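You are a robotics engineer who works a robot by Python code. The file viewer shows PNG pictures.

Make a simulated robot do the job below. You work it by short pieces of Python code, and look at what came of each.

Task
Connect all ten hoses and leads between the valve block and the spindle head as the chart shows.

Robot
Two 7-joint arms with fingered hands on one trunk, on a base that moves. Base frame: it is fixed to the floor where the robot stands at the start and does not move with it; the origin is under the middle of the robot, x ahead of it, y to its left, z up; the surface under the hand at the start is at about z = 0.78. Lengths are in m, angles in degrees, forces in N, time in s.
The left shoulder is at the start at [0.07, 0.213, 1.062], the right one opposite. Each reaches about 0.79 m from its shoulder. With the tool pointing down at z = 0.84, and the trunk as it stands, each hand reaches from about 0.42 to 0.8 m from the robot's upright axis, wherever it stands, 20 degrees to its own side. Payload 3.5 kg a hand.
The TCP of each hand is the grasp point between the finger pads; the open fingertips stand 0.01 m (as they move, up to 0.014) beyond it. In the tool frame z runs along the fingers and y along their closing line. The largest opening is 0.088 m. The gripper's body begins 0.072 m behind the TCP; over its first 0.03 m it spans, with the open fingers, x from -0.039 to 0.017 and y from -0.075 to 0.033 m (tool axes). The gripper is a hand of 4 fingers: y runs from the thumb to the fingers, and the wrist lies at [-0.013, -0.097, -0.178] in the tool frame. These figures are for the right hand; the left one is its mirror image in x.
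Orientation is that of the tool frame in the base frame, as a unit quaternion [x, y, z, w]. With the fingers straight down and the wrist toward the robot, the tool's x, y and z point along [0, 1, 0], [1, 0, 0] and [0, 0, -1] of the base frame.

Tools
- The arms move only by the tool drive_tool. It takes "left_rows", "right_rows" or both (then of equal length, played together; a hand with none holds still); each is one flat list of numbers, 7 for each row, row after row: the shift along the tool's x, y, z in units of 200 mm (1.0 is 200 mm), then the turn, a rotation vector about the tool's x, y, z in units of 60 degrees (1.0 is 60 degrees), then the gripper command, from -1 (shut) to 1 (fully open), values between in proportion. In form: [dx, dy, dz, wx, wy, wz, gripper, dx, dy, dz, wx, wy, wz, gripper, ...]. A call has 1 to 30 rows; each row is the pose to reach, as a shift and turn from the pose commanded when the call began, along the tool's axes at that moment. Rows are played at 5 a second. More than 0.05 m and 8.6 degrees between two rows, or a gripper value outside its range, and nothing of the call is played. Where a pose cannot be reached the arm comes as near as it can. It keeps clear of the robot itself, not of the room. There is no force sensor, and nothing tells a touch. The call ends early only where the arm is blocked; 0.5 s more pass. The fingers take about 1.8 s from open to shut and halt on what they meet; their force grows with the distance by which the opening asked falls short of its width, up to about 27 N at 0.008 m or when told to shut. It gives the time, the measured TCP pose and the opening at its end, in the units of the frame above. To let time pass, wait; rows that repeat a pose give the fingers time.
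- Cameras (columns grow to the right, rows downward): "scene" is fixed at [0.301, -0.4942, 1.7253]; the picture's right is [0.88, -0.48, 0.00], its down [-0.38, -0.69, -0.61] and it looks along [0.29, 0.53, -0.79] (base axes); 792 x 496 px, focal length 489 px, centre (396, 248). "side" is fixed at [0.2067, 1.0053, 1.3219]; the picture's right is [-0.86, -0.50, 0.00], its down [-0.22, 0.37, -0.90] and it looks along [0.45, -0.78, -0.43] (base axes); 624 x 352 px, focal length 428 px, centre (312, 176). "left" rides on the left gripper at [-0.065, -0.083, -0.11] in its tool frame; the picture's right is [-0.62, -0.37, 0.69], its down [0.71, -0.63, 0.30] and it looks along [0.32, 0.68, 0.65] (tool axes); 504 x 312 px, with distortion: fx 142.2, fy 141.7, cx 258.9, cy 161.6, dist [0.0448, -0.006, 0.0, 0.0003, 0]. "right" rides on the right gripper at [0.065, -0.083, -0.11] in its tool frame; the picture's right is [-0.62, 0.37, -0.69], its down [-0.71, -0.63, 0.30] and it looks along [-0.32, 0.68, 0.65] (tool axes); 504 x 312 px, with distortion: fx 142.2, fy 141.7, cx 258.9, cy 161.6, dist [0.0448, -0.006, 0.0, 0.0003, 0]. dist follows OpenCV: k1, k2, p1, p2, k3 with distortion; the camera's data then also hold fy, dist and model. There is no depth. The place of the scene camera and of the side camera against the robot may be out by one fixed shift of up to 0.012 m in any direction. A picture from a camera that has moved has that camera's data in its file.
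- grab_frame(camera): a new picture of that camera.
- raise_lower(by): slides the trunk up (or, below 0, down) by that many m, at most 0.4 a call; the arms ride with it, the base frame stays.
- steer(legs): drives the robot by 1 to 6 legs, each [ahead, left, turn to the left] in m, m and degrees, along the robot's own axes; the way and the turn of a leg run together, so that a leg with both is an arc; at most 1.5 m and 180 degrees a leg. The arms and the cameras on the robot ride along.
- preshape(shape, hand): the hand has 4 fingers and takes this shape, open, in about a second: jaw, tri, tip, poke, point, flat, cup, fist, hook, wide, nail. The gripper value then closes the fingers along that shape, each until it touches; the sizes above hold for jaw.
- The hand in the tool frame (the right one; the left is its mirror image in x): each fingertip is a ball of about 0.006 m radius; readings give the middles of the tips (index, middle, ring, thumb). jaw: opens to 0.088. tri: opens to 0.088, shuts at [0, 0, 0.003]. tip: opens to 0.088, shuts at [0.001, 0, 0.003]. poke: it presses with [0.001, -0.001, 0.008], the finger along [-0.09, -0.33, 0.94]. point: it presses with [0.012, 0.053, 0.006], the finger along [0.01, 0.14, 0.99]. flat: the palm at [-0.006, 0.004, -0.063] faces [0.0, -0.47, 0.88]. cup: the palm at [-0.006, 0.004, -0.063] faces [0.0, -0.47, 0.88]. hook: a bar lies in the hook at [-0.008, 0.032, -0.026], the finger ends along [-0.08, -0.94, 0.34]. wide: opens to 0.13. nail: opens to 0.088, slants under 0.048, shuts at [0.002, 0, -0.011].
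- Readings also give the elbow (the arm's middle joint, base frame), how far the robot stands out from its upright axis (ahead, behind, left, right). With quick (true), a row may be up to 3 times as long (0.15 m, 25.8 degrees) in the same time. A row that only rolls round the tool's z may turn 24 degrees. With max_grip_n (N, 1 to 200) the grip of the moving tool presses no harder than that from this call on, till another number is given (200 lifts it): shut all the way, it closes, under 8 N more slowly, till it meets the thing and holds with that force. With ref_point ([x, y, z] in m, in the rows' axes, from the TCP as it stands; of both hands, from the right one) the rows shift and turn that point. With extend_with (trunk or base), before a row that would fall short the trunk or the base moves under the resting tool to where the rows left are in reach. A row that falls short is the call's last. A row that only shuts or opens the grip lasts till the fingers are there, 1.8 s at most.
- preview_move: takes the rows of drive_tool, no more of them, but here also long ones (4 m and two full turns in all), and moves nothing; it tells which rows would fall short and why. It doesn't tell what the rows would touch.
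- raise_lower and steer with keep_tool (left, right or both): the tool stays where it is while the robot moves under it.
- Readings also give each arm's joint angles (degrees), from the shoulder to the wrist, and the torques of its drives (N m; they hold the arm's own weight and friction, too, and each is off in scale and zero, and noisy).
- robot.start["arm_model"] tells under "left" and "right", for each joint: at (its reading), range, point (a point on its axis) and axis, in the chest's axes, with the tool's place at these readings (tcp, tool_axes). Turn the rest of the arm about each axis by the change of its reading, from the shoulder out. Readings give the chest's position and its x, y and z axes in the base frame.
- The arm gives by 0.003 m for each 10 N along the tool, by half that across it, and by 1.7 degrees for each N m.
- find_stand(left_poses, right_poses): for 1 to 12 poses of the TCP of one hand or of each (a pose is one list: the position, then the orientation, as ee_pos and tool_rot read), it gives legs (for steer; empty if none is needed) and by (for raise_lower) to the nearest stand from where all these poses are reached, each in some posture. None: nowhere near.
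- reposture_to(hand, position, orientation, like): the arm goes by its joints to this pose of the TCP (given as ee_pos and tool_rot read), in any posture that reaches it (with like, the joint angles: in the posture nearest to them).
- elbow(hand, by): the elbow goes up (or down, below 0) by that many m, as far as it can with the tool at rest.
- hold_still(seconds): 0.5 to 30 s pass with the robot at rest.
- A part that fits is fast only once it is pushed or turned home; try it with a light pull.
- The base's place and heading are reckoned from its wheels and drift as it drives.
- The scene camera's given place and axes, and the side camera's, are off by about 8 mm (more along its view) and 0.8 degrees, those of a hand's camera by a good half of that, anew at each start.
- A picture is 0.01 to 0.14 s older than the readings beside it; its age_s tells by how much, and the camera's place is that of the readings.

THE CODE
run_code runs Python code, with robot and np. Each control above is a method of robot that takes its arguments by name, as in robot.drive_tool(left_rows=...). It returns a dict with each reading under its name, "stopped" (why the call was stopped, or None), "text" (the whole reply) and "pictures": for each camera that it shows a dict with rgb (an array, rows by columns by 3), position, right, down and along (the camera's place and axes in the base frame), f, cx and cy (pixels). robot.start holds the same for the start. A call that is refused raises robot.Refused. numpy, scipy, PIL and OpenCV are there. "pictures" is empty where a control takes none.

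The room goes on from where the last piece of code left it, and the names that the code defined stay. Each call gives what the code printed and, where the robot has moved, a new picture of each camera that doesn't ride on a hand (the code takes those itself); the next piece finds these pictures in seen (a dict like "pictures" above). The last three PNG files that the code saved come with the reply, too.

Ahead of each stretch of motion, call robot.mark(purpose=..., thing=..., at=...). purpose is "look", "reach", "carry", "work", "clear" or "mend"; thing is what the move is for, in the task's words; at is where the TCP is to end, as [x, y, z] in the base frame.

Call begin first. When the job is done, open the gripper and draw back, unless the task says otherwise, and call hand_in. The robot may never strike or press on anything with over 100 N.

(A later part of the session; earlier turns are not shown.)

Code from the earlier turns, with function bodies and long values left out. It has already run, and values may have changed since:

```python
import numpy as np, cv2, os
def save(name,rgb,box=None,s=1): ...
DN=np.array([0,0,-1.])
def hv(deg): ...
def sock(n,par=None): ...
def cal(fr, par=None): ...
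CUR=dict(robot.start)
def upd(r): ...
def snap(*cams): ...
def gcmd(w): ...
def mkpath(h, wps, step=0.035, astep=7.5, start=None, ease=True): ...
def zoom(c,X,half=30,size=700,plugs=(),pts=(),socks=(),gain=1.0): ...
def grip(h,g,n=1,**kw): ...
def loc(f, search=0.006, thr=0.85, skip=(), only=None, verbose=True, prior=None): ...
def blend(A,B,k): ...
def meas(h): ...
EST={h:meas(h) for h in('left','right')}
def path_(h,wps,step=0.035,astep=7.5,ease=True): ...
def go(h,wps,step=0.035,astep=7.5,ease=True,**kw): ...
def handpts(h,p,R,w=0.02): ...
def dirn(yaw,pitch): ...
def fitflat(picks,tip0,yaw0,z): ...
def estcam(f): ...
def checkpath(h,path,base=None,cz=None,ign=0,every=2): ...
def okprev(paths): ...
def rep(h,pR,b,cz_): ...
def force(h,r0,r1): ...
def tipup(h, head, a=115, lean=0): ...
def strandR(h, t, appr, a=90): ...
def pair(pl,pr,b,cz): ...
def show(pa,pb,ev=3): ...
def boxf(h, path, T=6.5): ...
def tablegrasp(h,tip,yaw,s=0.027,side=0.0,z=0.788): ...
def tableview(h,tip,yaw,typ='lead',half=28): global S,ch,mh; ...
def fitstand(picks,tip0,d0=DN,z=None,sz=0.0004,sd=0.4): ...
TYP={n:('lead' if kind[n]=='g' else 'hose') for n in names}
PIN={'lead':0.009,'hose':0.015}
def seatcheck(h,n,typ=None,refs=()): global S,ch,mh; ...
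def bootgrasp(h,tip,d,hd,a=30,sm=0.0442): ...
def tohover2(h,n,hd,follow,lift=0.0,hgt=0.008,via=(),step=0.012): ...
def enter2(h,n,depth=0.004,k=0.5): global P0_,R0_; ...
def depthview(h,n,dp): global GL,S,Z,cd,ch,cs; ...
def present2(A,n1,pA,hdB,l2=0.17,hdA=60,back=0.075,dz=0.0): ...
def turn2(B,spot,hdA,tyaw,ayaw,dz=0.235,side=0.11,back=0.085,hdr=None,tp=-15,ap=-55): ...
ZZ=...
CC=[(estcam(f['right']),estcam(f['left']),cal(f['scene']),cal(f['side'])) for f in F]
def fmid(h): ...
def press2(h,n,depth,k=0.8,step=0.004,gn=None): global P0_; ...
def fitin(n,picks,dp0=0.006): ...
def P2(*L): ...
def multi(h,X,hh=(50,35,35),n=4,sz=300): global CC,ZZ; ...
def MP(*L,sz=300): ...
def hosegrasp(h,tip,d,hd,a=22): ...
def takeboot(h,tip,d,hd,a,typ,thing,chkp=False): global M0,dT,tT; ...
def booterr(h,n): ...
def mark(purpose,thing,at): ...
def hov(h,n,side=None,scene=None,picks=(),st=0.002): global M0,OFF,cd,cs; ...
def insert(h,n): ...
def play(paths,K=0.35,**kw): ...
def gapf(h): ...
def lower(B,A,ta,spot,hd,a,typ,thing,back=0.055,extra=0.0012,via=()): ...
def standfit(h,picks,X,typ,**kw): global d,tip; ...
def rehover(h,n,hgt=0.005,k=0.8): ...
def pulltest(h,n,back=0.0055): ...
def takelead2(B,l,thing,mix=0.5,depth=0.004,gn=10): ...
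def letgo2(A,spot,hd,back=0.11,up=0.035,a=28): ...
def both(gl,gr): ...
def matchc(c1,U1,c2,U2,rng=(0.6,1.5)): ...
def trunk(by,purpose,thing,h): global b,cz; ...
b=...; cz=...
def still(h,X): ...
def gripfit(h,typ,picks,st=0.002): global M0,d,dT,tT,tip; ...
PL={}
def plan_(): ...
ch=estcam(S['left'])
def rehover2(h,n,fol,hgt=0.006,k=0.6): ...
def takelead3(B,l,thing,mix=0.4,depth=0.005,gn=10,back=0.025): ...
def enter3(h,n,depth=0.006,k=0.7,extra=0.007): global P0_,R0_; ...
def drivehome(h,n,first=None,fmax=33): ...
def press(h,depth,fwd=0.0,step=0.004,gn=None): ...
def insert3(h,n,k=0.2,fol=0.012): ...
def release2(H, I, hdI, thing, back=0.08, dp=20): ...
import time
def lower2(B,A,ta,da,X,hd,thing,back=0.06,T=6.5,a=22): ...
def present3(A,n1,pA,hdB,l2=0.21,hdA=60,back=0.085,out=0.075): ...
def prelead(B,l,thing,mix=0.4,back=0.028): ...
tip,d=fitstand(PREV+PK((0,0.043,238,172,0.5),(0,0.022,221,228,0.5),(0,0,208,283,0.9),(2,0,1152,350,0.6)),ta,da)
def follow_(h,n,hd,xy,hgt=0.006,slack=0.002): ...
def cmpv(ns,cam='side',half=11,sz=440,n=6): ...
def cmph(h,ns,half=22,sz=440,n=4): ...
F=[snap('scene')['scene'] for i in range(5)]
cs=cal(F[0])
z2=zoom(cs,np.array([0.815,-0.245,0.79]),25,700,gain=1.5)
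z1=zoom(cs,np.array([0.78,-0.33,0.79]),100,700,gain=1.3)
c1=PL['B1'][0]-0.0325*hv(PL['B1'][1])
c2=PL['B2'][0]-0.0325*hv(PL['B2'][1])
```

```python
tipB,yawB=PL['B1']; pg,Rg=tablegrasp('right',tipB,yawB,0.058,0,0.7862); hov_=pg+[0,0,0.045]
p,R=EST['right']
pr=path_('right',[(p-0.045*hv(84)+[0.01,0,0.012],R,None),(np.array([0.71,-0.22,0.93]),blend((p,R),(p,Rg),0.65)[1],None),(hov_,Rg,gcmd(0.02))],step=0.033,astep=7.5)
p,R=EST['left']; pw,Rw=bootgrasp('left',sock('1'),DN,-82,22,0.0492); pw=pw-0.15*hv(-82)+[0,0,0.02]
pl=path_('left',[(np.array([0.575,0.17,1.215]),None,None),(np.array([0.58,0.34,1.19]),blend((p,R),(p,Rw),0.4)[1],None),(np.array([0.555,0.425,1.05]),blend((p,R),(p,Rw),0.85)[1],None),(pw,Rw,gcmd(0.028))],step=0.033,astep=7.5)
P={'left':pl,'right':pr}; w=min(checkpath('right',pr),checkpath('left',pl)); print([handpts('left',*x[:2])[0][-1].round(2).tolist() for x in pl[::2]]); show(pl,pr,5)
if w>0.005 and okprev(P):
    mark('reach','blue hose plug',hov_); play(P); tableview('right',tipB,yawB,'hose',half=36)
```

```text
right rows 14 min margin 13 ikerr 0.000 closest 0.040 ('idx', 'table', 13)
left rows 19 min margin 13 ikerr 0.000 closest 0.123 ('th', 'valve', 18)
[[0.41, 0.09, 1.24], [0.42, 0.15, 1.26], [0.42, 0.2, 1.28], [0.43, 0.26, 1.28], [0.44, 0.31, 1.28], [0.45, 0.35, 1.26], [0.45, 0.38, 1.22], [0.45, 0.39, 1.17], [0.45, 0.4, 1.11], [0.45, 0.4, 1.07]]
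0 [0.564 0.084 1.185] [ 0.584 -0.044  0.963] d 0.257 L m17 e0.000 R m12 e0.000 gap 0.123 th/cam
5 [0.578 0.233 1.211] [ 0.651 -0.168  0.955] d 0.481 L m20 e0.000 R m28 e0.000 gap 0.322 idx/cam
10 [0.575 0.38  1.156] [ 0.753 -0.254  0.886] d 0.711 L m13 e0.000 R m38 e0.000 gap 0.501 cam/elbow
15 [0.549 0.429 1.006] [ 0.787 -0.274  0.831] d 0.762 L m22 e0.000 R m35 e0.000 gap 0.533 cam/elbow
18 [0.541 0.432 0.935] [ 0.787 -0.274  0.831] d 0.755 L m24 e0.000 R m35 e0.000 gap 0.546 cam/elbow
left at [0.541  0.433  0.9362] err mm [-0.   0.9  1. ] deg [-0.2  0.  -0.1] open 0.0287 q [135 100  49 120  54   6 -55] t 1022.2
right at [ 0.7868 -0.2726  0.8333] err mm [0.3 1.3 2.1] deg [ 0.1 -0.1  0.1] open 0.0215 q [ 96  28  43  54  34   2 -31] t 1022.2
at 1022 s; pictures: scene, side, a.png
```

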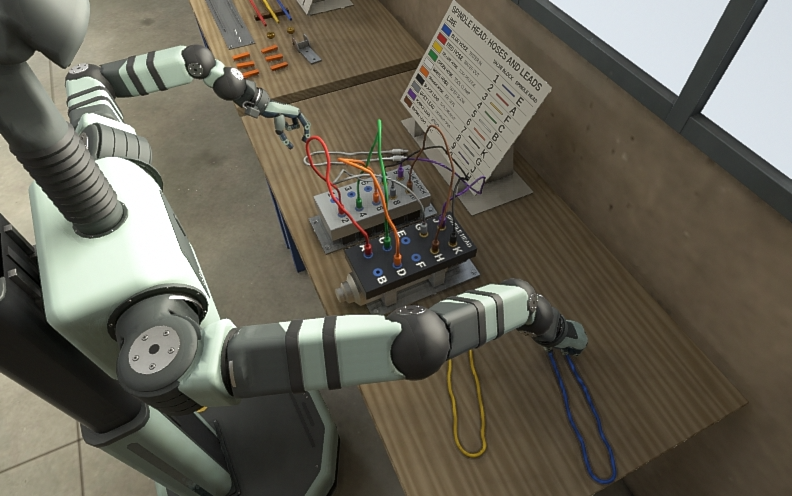

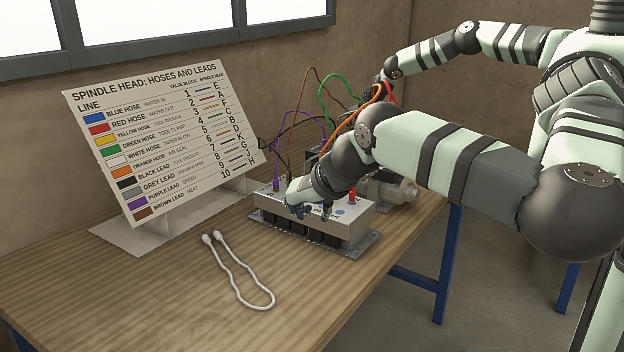

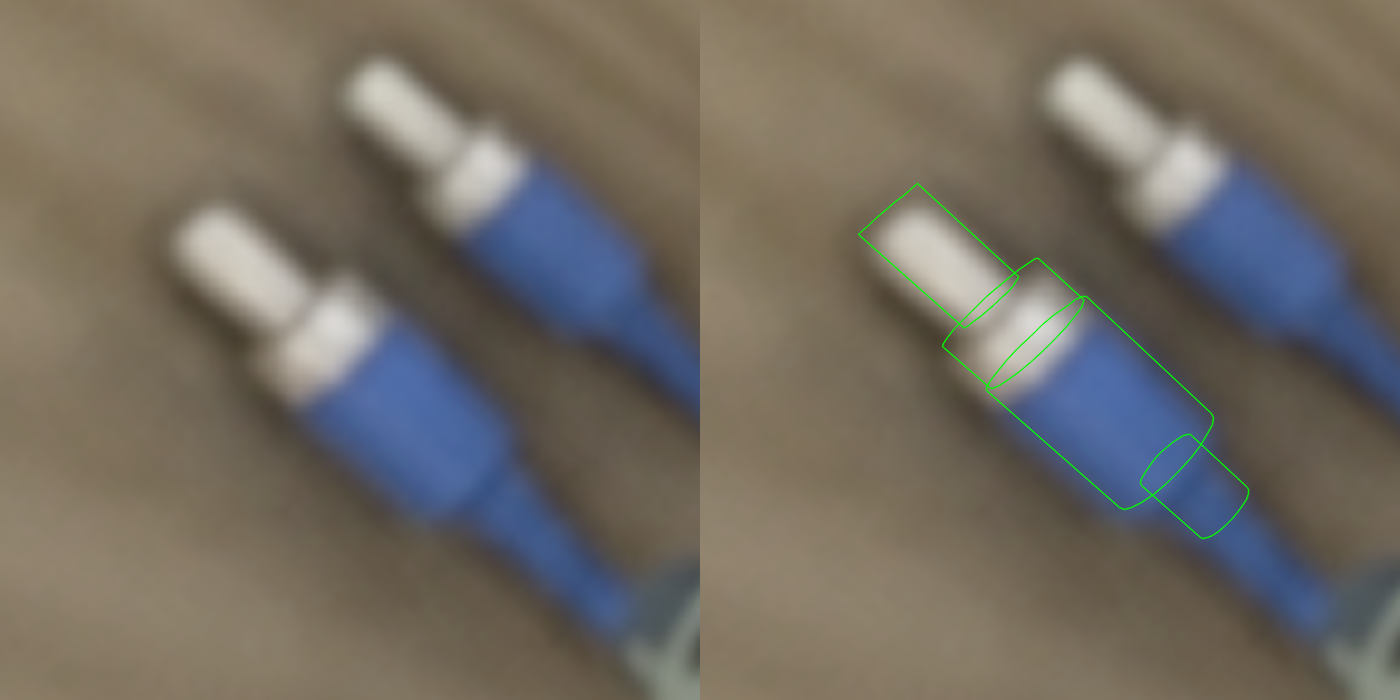

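```python
tipB,yawB=fitflat([(ch,0,mh((197,224)),0.5),(ch,0.022,mh((345,357)),0.4),(ch,0.043,mh((475,482)),0.5)],tipB,yawB,0.7885)
pg,Rg=tablegrasp('right',tipB,yawB,0.0575,-0.0005,0.7865)
mark('reach','blue hose plug',pg); r0=dict(CUR)
go('right',[(pg+[0,0,0.012],Rg,gcmd(0.0165)),(pg,Rg,None)],step=0.014,K=0); print('force',force('right',r0,CUR)[0])
grip('right',-1,n=1,max_grip_n=10); print(gapf('right'),CUR['right_fingertips'])
f=snap('right')['right']; save('a.png',zoom(estcam(f),pg+0.015*hv(yawB),45,600,gain=1.5)[0])
```

```text
flat [ 0.8066 -0.2217 67.4978] [ 0.4  0.1 -0.   0.6 -0.6 -0.9]
right at [ 0.7846 -0.2747  0.7885] err mm [ 0.4 -0.1  2. ] deg [ 0.1 -0.1 -0. ] open 0.0186 q [ 90  25  43  47  31   2 -30] t 1023.6
force [ 0.9 -0.2 -4.2]
right open 0.0077 tips [[0.0068, 0.0082, 0.0036], [-0.0005, -0.0128, 0.0032]] t 1024.3
21.6 [[0.0068, 0.0082, 0.0036], [-0.0069, 0.0094, 0.0029], [-0.021, -0.0058, -0.0469], [-0.0005, -0.0128, 0.0032]]
at 1025 s; pictures: scene, side, a.png
```

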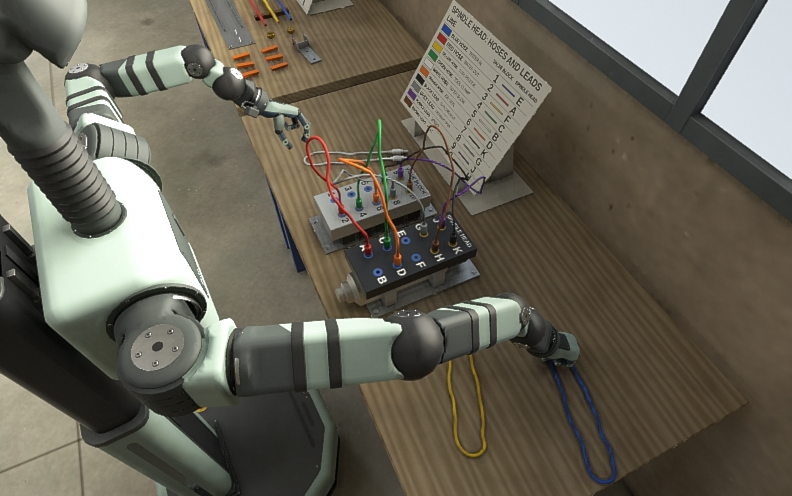

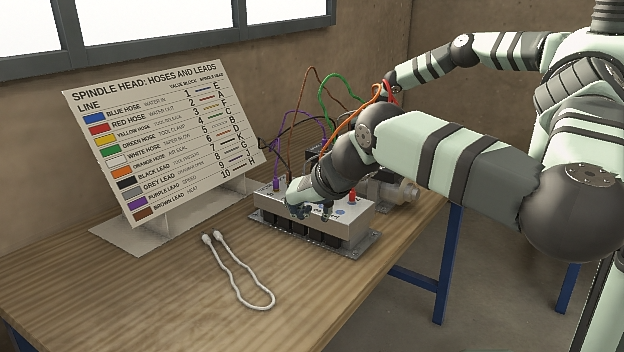

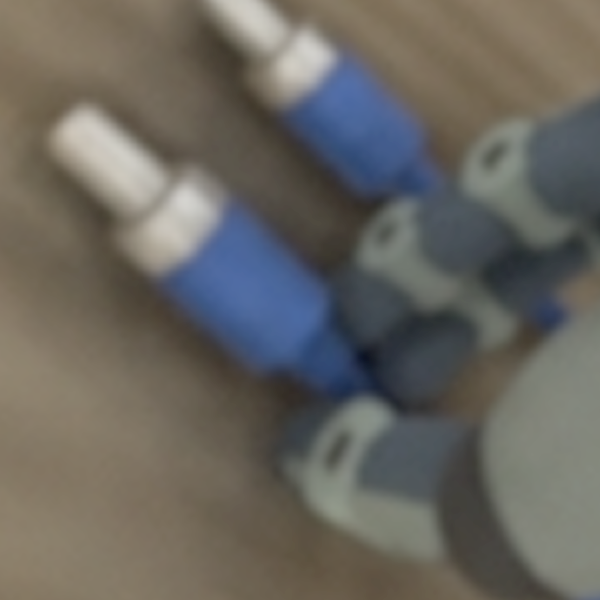

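```python
grip('right',-1,n=3,max_grip_n=10); print(gapf('right'),CUR['right_fingertips'])
f=snap('right')['right']; save('a.png',zoom(estcam(f),pg+0.015*hv(yawB),45,600,gain=1.5)[0])
```

```text
right open 0.0 tips [[0.0066, 0.0029, 0.0038], [-0.0003, -0.012, 0.0047]] t 1026.3
14.8 [[0.0066, 0.0029, 0.0038], [-0.006, 0.0028, 0.0028], [-0.0211, -0.0054, -0.0542], [-0.0003, -0.012, 0.0047]]
at 1026 s; pictures: scene, side, a.png
```

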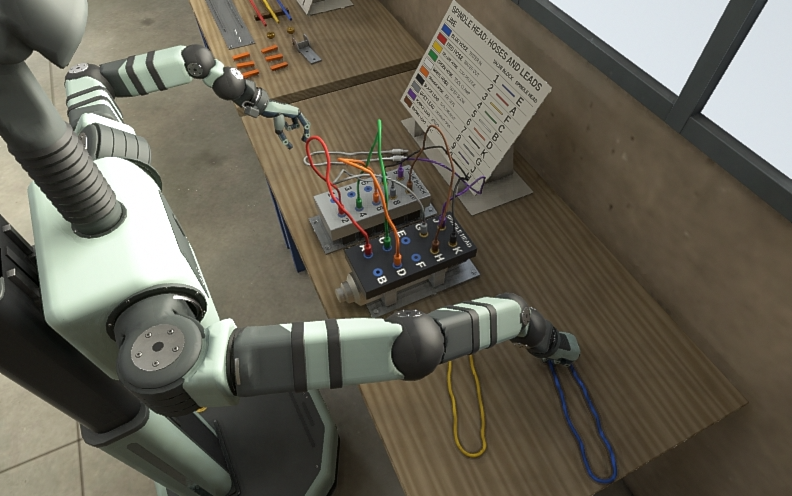

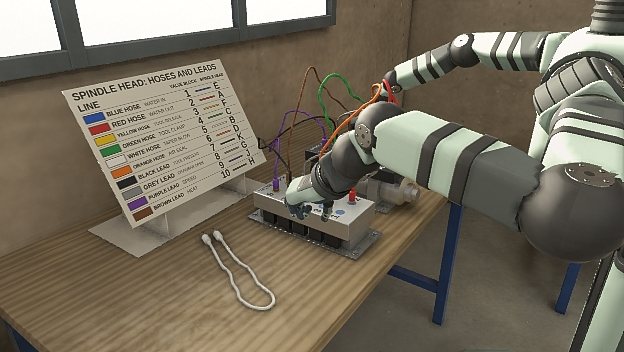

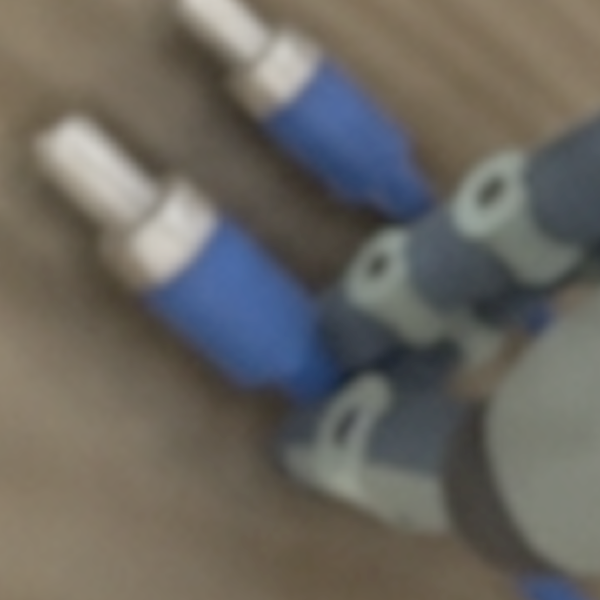

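```python
p,R=EST['right']; RU=tipup('right',20,92)
w1=[(p+[0.0,-0.003,0.04],R,None),(np.array([0.795,-0.29,0.94]),blend((p,R),(p,RU),0.35)[1],None),(np.array([0.81,-0.29,1.12]),blend((p,R),(p,RU),0.85)[1],None),(np.array([0.81,-0.27,1.27]),RU,None)]
p1=path_('right',w1,step=0.035,astep=7.5,ease=False); p2=mkpath('right',[(np.array([0.80,-0.255,1.36]),tipup('right',30,92),None)],step=0.015,astep=6,start=p1[-1][:2],ease=False)
pa=boxf('right',p1+p2,4); w=checkpath('right',pa,ign=3)
if w>0.005 and okprev({'right':pa}):
    mark('carry','blue hose',pa[-1][0]); play({'right':pa}); print(gapf('right'))
    if gapf('right')>9: trunk(0.10,'carry','blue hose','right'); print(gapf('right'),b,cz)
```

```text
right rows 27 min margin 44 ikerr 0.000 closest 0.017 ('th1', 'table', 0)
right at [ 0.7997 -0.2547  1.3598] err mm [-0.3  0.3 -0.2] deg [0.1 0.2 0. ] open 0.0 q [126  54  82  82  36  28  19] t 1032.6
13.4
chest 1.259 t 1034.7 [0.5418 0.4322 1.0346] [ 0.8002 -0.2543  1.458 ]
13.8 (np.float64(0.108605851970508), np.float64(0.0729130916996869), np.float64(-0.10911894078743413)) 1.259
at 1035 s; pictures: scene, side
```

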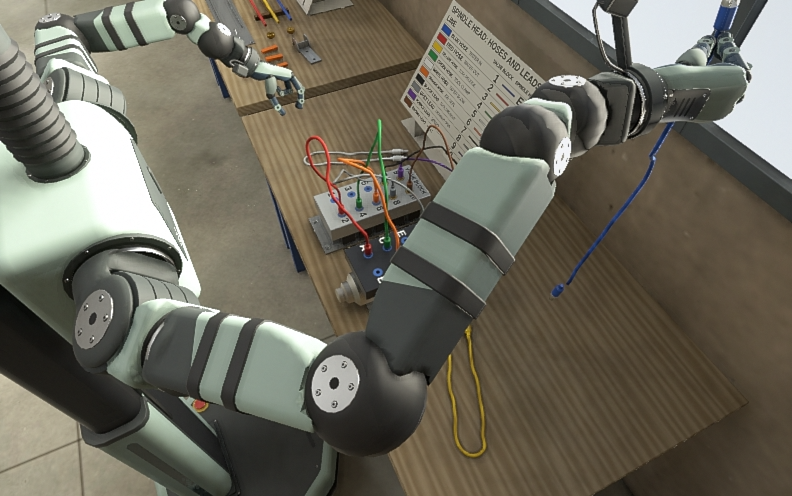

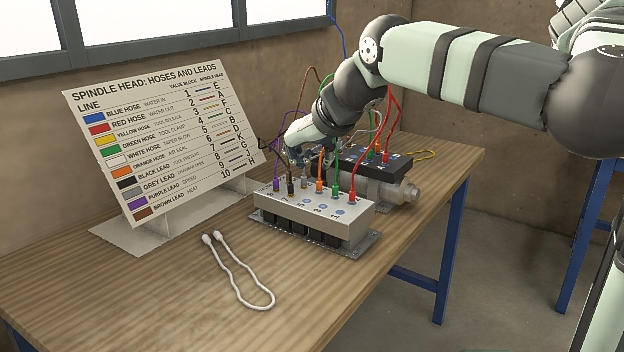

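```python
w2=[(np.array([0.745,-0.18,1.58]),tipup('right',50,92),None),(np.array([0.66,-0.03,1.675]),tipup('right',68,92),None),(np.array([0.605,0.12,1.69]),tipup('right',76,92),None),(np.array([0.572,0.27,1.67]),None,None),(np.array([0.563,0.305,1.57]),None,None),(np.array([0.562,0.303,1.47]),None,None)]
pa=boxf('right',path_('right',w2,step=0.024,astep=6,ease=False)); w=checkpath('right',pa); print(pair(EST['left'],pa[-1][:2],b,cz)[0])
if okprev({'right':pa}):
    mark('carry','blue hose',pa[-1][0]); play({'right':pa}); print(gapf('right')); time.sleep(3); Xh=np.array([0.562,0.303,0.97]); multi('left',Xh,hh=(70,40,40))
```

```text
right rows 43 min margin 19 ikerr 0.000 closest 0.420 ('ringA', 'chart', 42)
L m24 e0.000 R m24 e0.000 gap 0.287 j5/th1
right at [0.5607 0.3022 1.4709] err mm [-1.3 -0.8  0.9] deg [-0.2  0.2  0.3] open 0.0 q [134   3  96  94  49  33  58] t 1049.3
12.2
at 1053 s; pictures: scene, side, a.png
```

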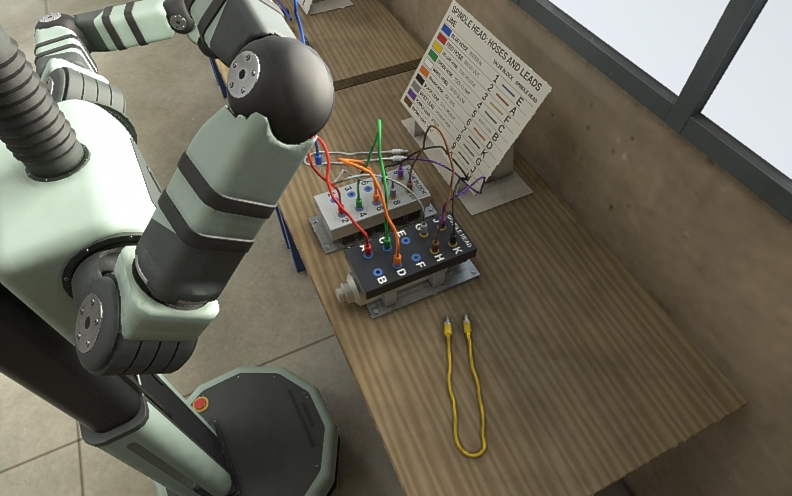

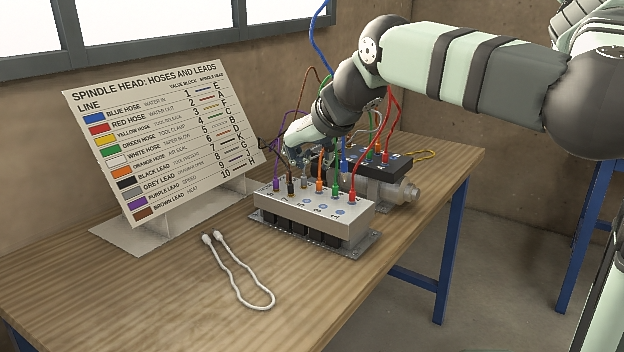

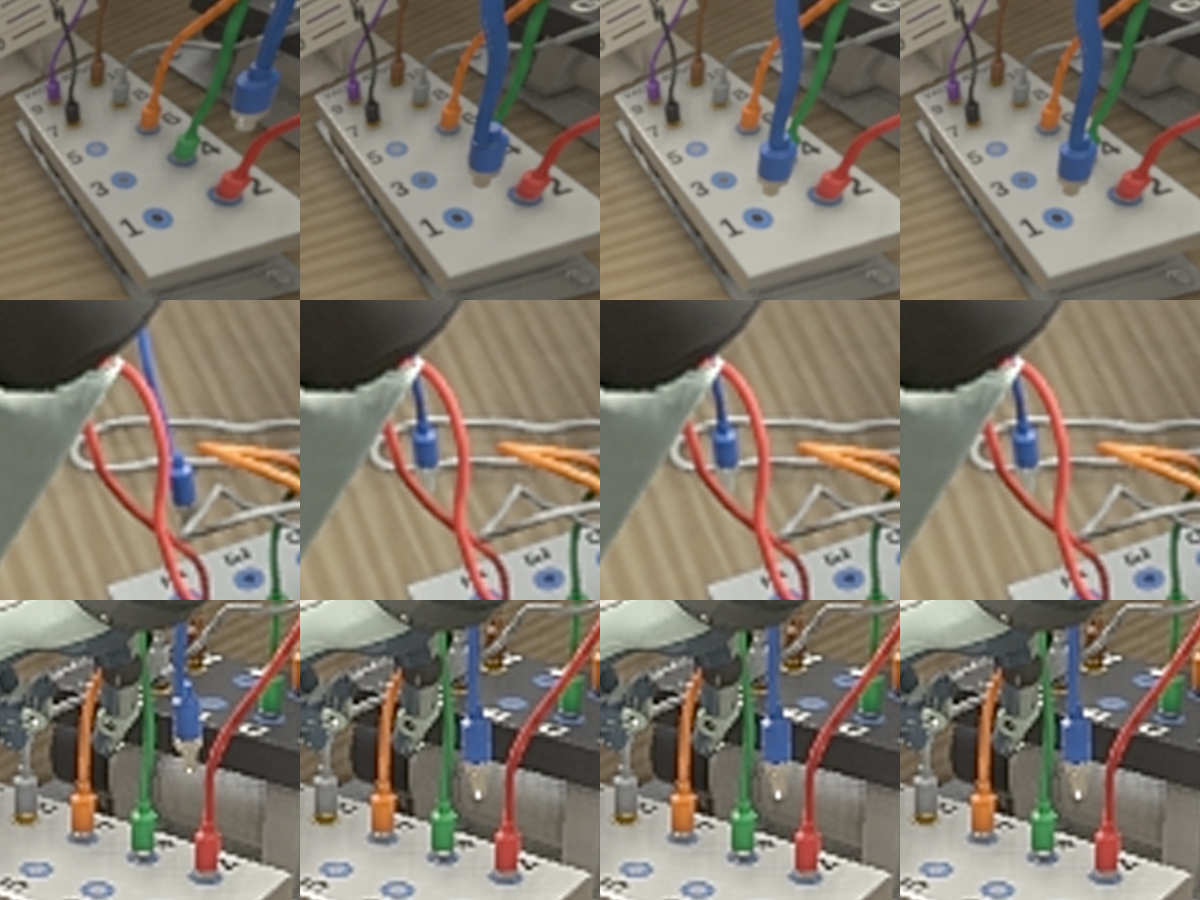

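```python
def settle(h,X,t=6,hh=(50,28,28),n=3,dt=0.5):
    global CC,ZZ
    upd(robot.hold_still(seconds=t)); F=[]
    for i in range(n):
        if i: upd(robot.hold_still(seconds=dt))
        F.append(snap(h,'scene','side'))
    CC=[(estcam(f[h]),cal(f['scene']),cal(f['side'])) for f in F]; Zs=[[zoom(c,X,k,300,gain=1.3) for c,k in zip(cc,hh)] for cc in CC]; ZZ=Zs[0]
    save('a.png',np.vstack([np.hstack([Zs[j][i][0] for j in range(n)]) for i in range(3)]))
Xh=np.array([0.555,0.29,0.965]); settle('left',Xh,6); print(gapf('right'))
```

```text
12.2
at 1062 s; pictures: scene, side, a.png
```

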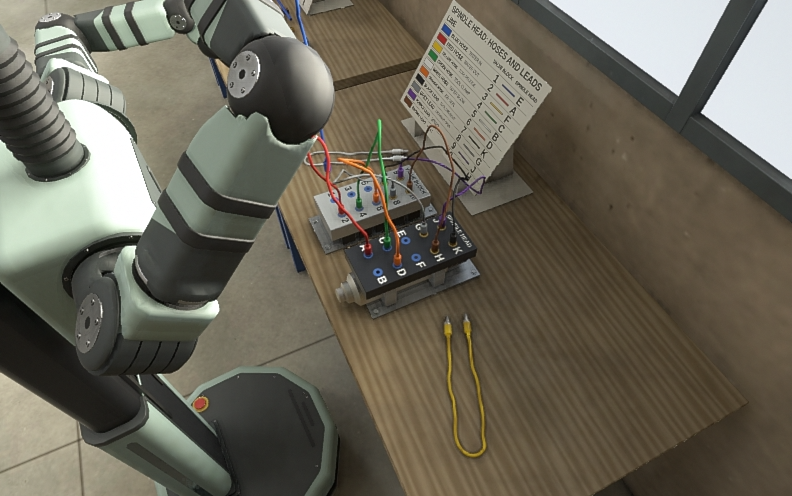

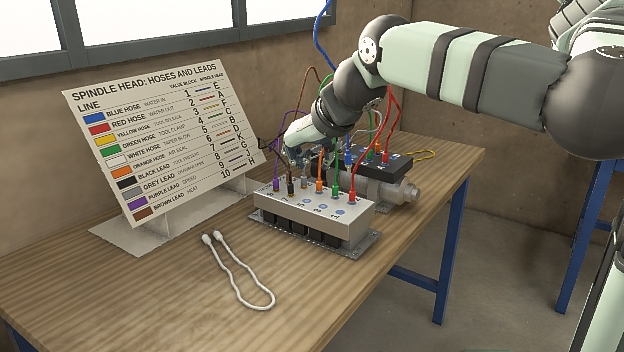

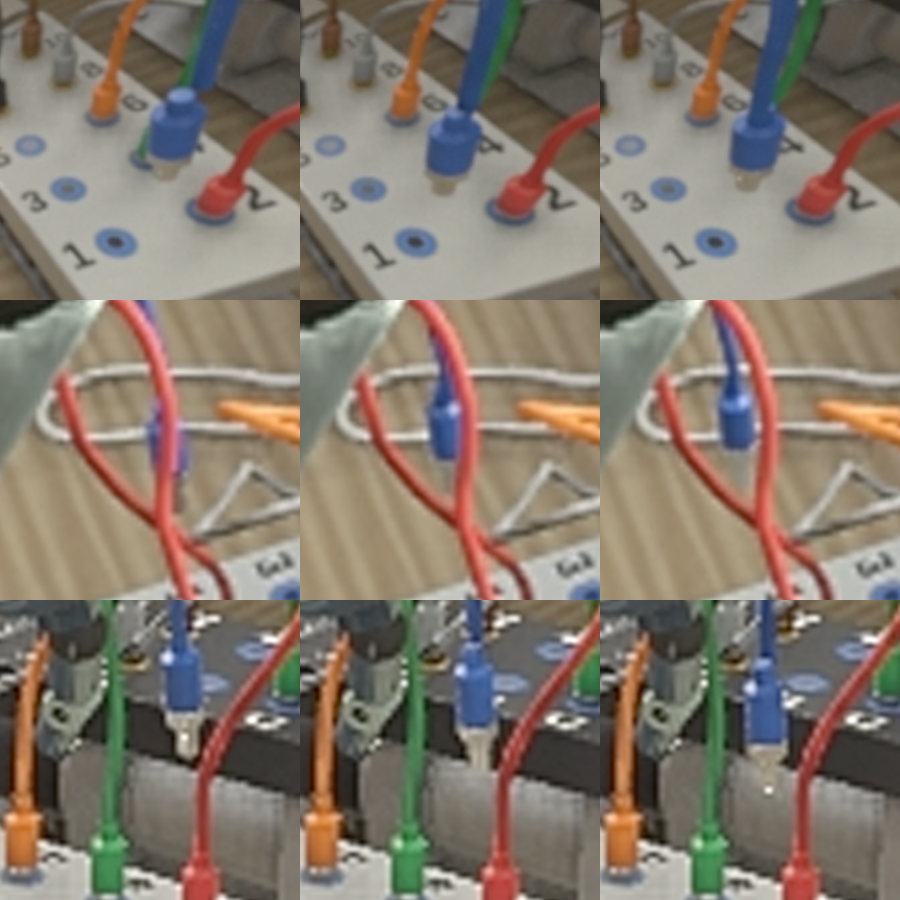

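```python
ta,da=fitstand(MP((0,0,156,181,2),(0,0.043,168,122,2),(1,0,160,489,1.5),(1,0.043,152,418,1.5),(2,0,178,771,1),(2,0.043,174,672,1)),Xh-[0,0,0.02]); print(EST['right'][0]-ta)
spot=np.array([0.584,0.277,0.8605])
lower('right','left',ta,spot,-85,22,'hose','blue hose plug for socket 1',back=0.075,extra=0.0015)
```

```text
res [ 0.   1.9 -1.6  2.  -2.  -1.3 -0.4 -2.  -2.1 -1.7  2.3 -1.9  2.1] sd mm [1.6 2.  1.5] deg [3.5 2.7] tip [0.5499 0.2842 0.952 ] d [-0.032 -0.115 -0.993] lean 7
[0.0116 0.0185 0.5183]
left rows 9 min margin 24 ikerr 0.000 closest 0.079 ('th1', 'valve', 8)
L m27 e0.000 R m26 e0.000 gap 0.230 fa1/th1
right at [0.594  0.2946 1.3772] err mm [-1.6 -0.9 -0.2] deg [-0.1  0.1  0.2] open 0.0 q [126   5  86 102  35  44  53] t 1070.7
left at [0.5759 0.3546 0.9327] err mm [-1.5  1.7  2.5] deg [ 0.3 -0.1  0.2] open 0.0299 q [112  72  34 116  13  18 -50] t 1070.7
loc left ['1', '5'] shift mm [1.5 0.5 0.3] deg [ 0.01 -0.04  0.01] rms px 0.03
at 1071 s; pictures: scene, side, a.png
```

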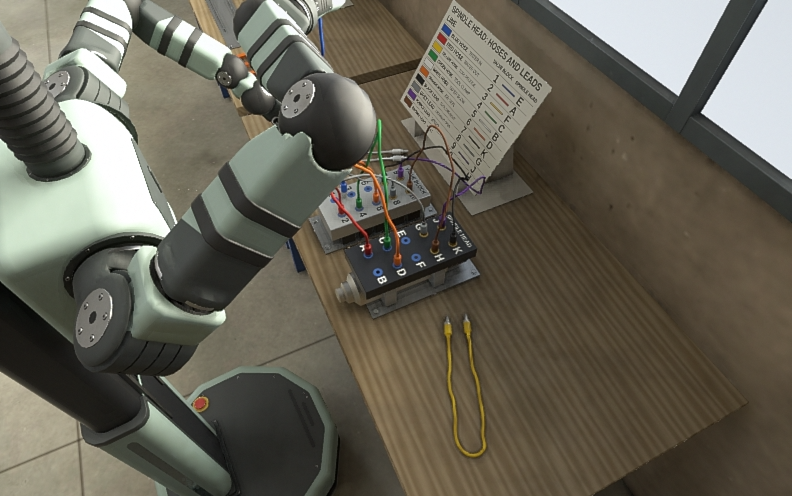

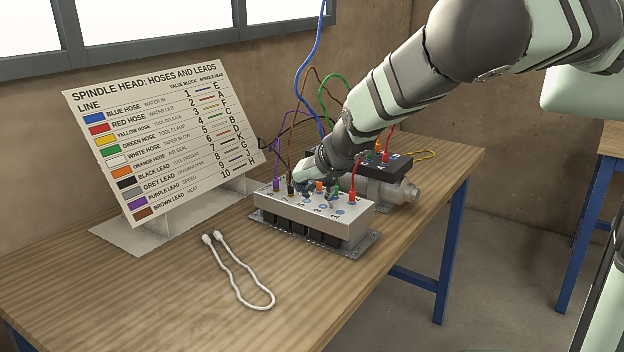

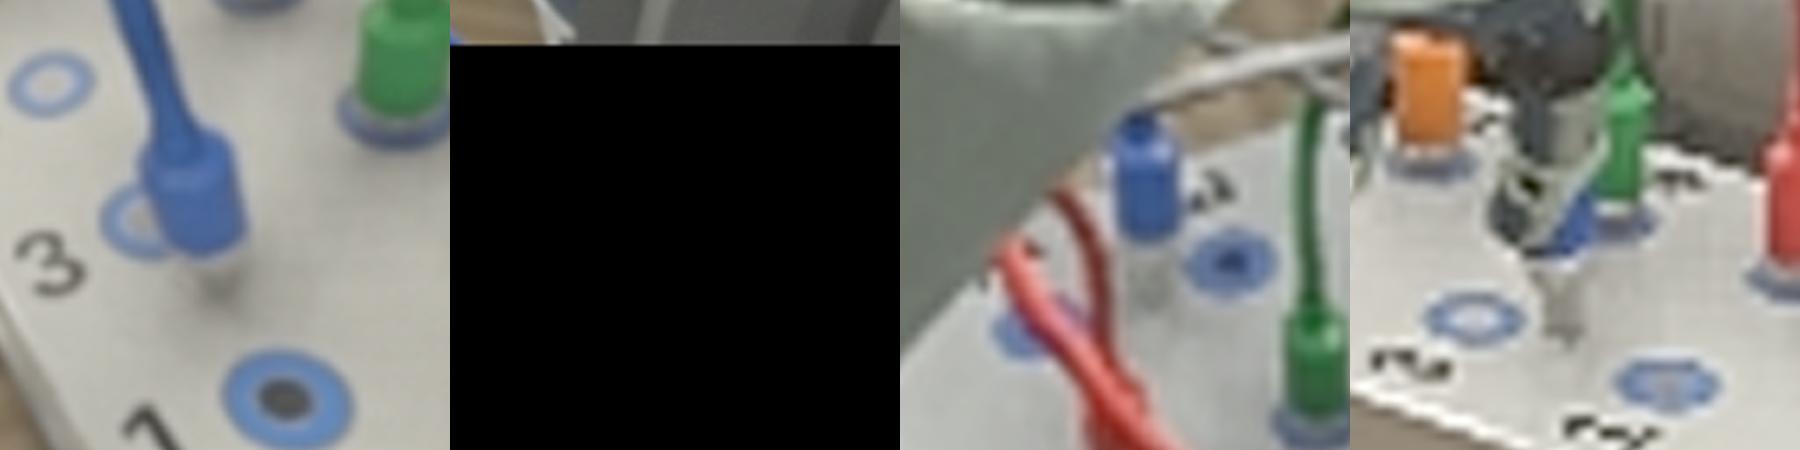

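```python
standfit('left',[(0,0,216,278,0.7),(0,0.022,203,222,0.5),(0,0.043,185,160,0.5),(2,0,1152,292,0.7),(2,0.022,1149,222,0.6),(2,0.043,1146,148,0.6),(3,0,1563,335,0.6),(3,0.022,1560,248,0.7)],spot,'hose',z=spot[2],sz=0.001); s_=still('left',tip-0.03*d); print(s_,EST['left'][0]-meas('left')[0])
EST['left']=blend(EST['left'],meas('left'),0.5)
if s_>0.97: takeboot('left',tip,d,-85,22,'hose','blue hose plug for socket 1'); print(gapf('left'))
```

```text
res [ 0.   0.1  0.3 -0.3  0.2  0.1 -0.4  0.7  1.  -0.1  0.1 -0.9 -0.2 -0.1  0.5 -0.3 -0.8] sd mm [0.7 0.7 0.6] deg [1.4 1.1] tip [0.5876 0.2773 0.8605] d [-0.032 -0.07  -0.997] lean 4
0.999620972944046 [ 0.001  -0.0011 -0.0016]
left at [0.5901 0.2833 0.9151] err mm [0.9 1.  0.1] deg [ 0.3  0.  -0.4] open 0.02 q [103  58  38 114   7  22 -39] t 1073.0
left open 0.0037 tips [[-0.0077, 0.006, 0.0037], [-0.0004, -0.0062, 0.0013]] t 1075.2
[[-0.0077, 0.006, 0.0037], [0.0079, 0.0057, 0.0029], [0.0209, -0.0053, -0.0536], [-0.0004, -0.0062, 0.0013]]
loc left ['1', 'E'] shift mm [ 0.5  0.2 -0.5] deg [ 0.07 -0.01 -0.45] rms px 0.14
12.0
at 1075 s; pictures: scene, side, b.png, a.png
```

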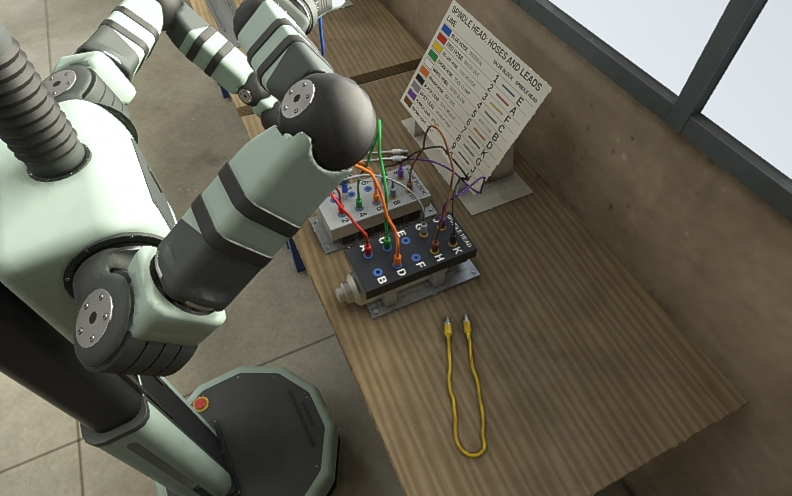

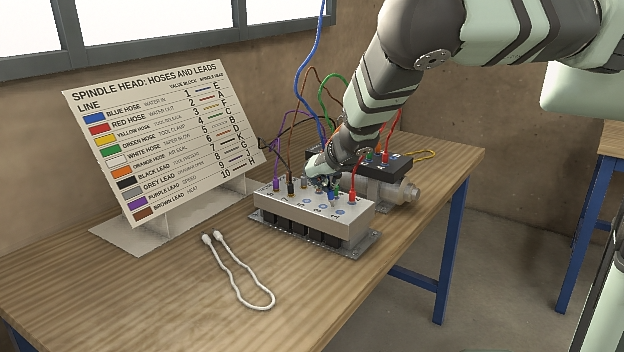

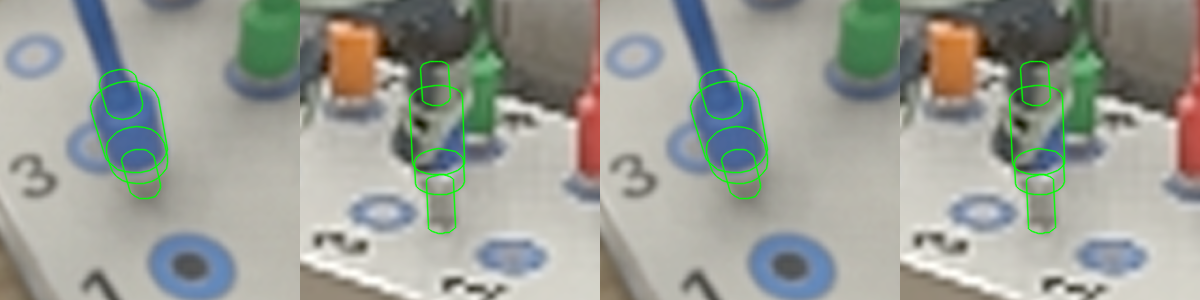

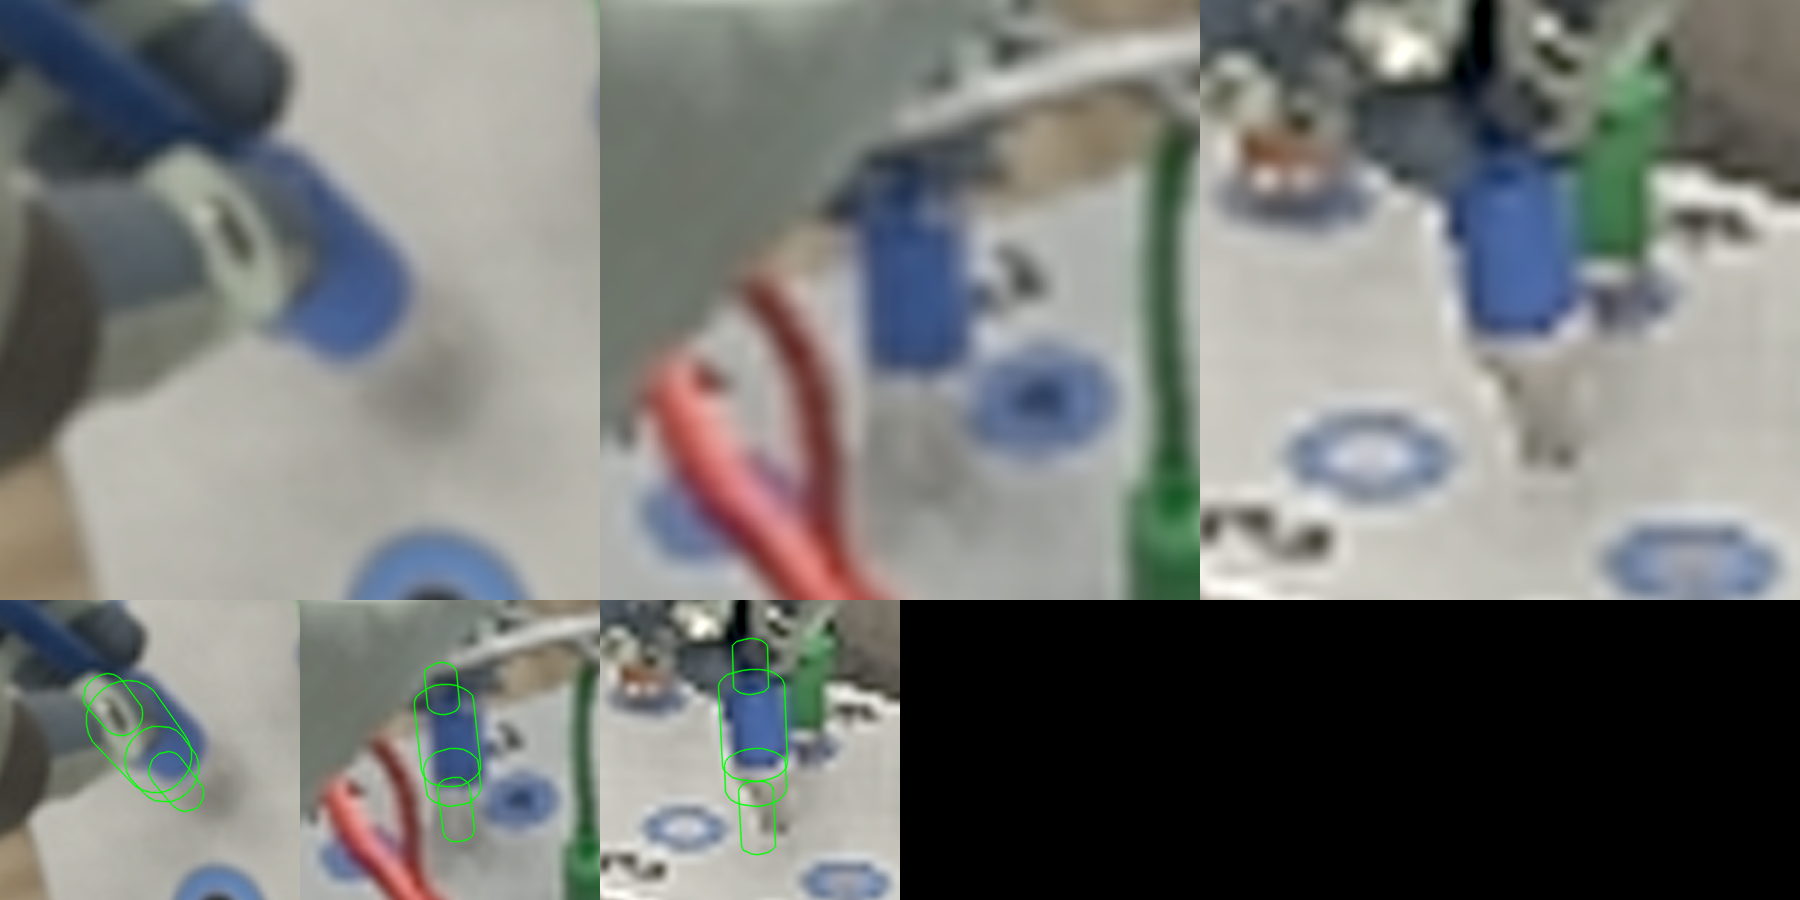

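```python
gripfit('left','hose',[(0,'s',318,165,0.5),(0,'s',385,237,0.5),(0,0.022,345,297,0.6),(1,0.022,918,345,0.6),(1,0.043,908,205,0.7),(1,0,925,465,1.2),(2,0,1550,455,0.8),(2,0.022,1525,318,0.5),(2,0.043,1505,180,0.7)])
fol=follow_('left','1',-85,np.array([-0.03,-0.012]),slack=0.003)
tohover2('left','1',-85,fol,lift=0.008,hgt=0.006)
```

```text
res [ 0.5 -0.3 -0.2  0.   0.3 -0.  -0.2  0.  -0.3  0.4 -0.7  0.6  0.3  1.1 -0.3  0.7 -0.1 -0.6 -0.2 -1.2] sd mm [1.1 1.  0.7] deg [2. 2.] d [-0.067 -0.169 -0.983]
tipT [14.  -1.5 52.8] [ 0.28 -0.04  0.96]
chord 0.461 holder [0.565 0.283 1.381] L m20 e0.000 R m28 e0.000 gap 0.226 fa1/th1 m20 0.038 idx/2
left at [0.5607 0.284  0.9212] err mm [-0.4  0.3  0.1] deg [-0.1  0.1 -0. ] open 0.0031 q [106  60  36 125  12  38 -42] t 1076.8
right at [0.5644 0.284  1.3816] err mm [-0.6  0.8  0.8] deg [-0.   0.   0.2] open 0.0 q [128   6  89 108  44  46  60] t 1076.8
loc left ['5', 'E'] shift mm [-0.  -0.8  0.9] deg [-0.04 -0.02 -0.02] rms px 0.02
[[-0.0077, 0.006, 0.0037], [0.0073, 0.0053, 0.0027], [0.0206, -0.0037, -0.0533], [0.0003, -0.0071, 0.0017]]
at 1077 s; pictures: scene, side, a.png
```

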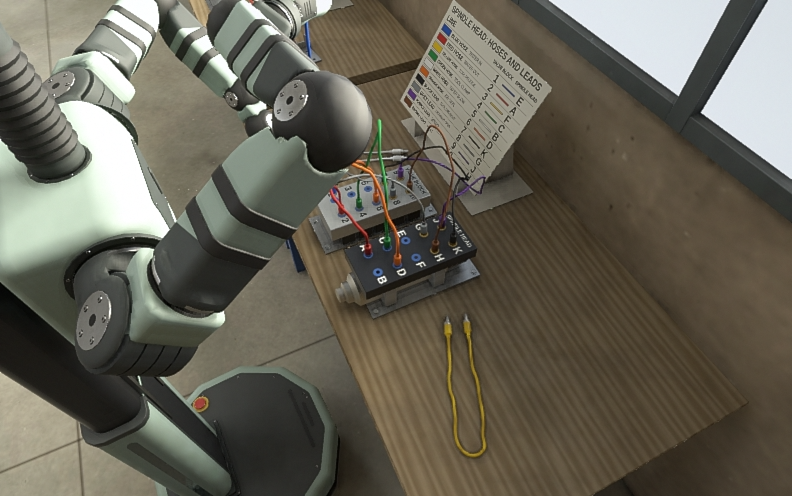

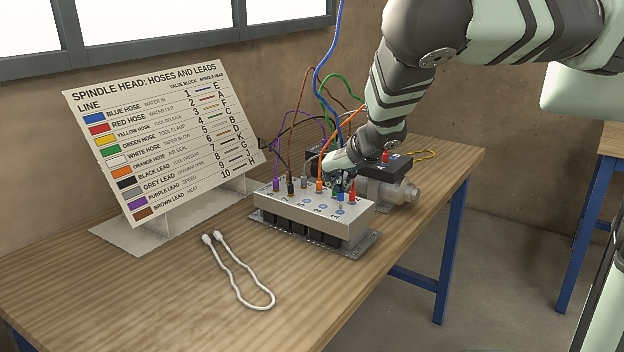

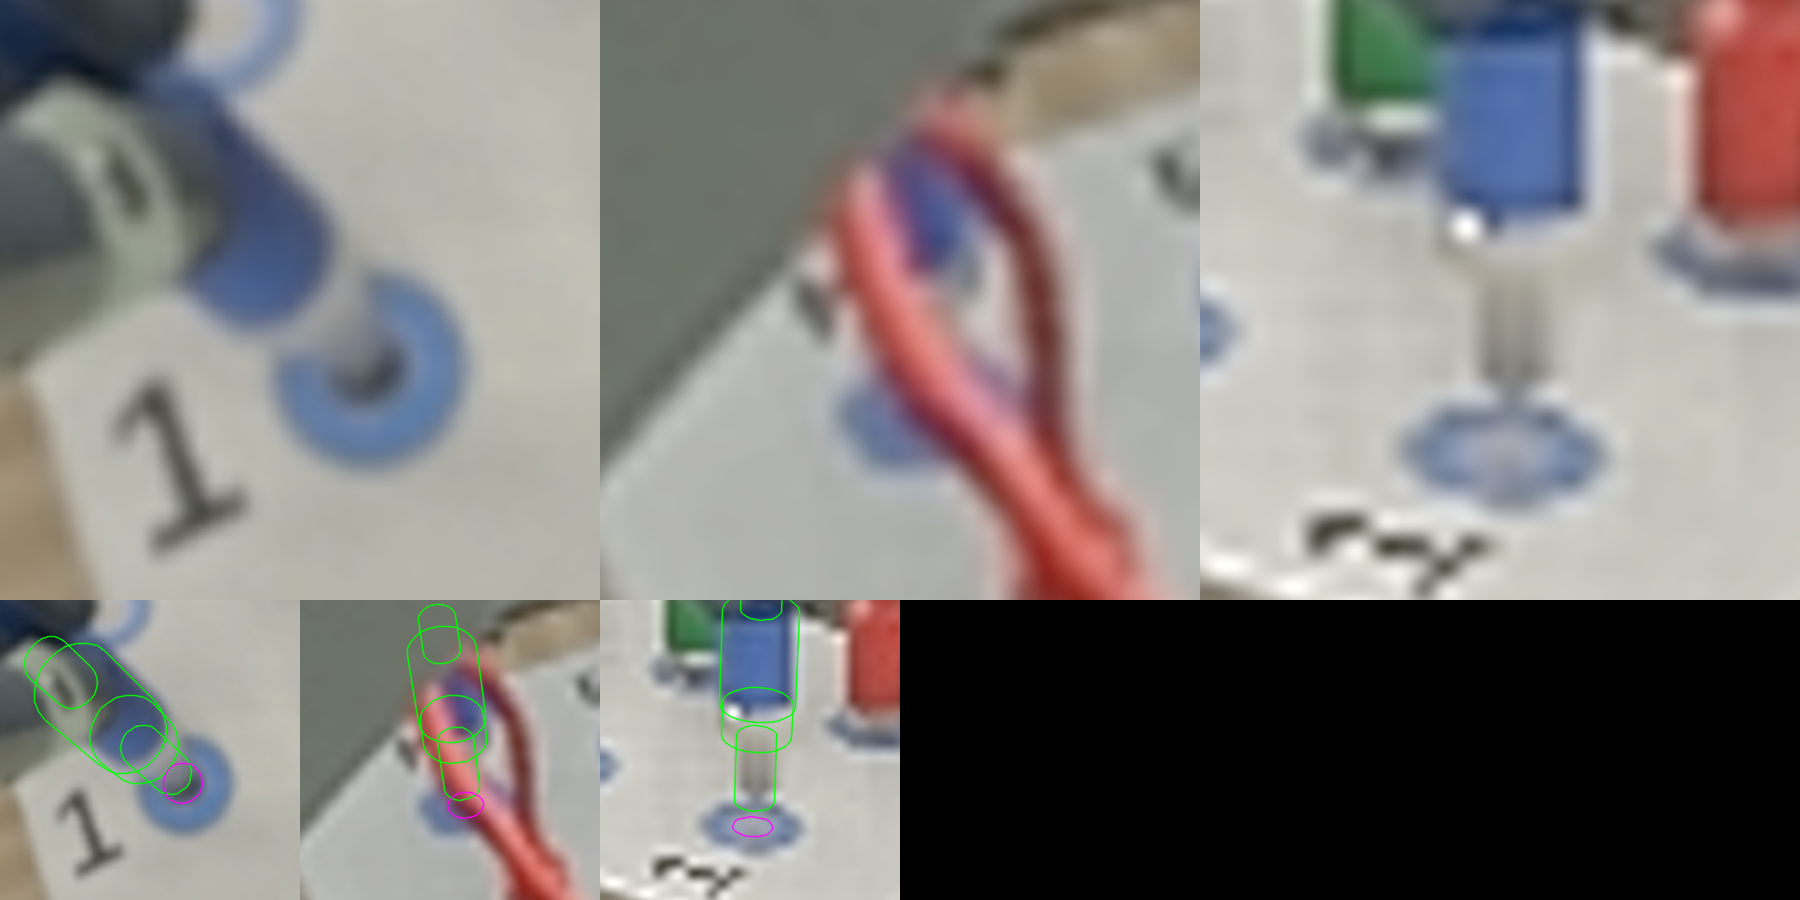

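```python
hov('left','1',side=(1504,455),picks=[(0,'s',240,118,0.5),(0,'s',305,190,0.5),(0,0.022,258,258,0.6),(0,0,343,345,0.7),(2,0,1515,378,0.6),(2,0.022,1515,198,0.5),(2,0.043,1517,32,0.8)])
insert3('left','1')
```

```text
res [ 0.1  0.1  0.1  0.   0.3 -0.2 -0.4 -0.1  0.4 -0.3 -0.1  1.2  0.3  0.2  0.4 -1.2] sd mm [0.8 0.7 0.7] deg [1.6 1.5] d [-0.009 -0.003 -1.   ]
offset mm [-0.5 -0.6  6.9] tipT [14.1 -1.9 52.6] dT [ 0.28 -0.05  0.96]
left at [0.5612 0.2855 0.91  ] err mm [-0.2  1.8  1. ] deg [-0.1  0.2 -0. ] open 0.0035 q [103  59  36 123   8  38 -44] t 1078.0
right at [0.5644 0.2843 1.3686] err mm [-0.8  0.2  0.5] deg [-0.1  0.   0.1] open 0.0 q [125   6  89 109  43  48  59] t 1078.0
force [-0.5  0.8 -1. ] [[-7.7, 6.0, 3.7], [7.3, 5.3, 2.7], [0.3, -7.1, 1.7]]
loc left ['5', 'E'] shift mm [0.2 0.  1.3] deg [-0.03 -0.02  0.02] rms px 0.04
[ 0.4972  0.9661 -4.2899]
not in
at 1078 s; pictures: scene, side, c.png, a.png
```

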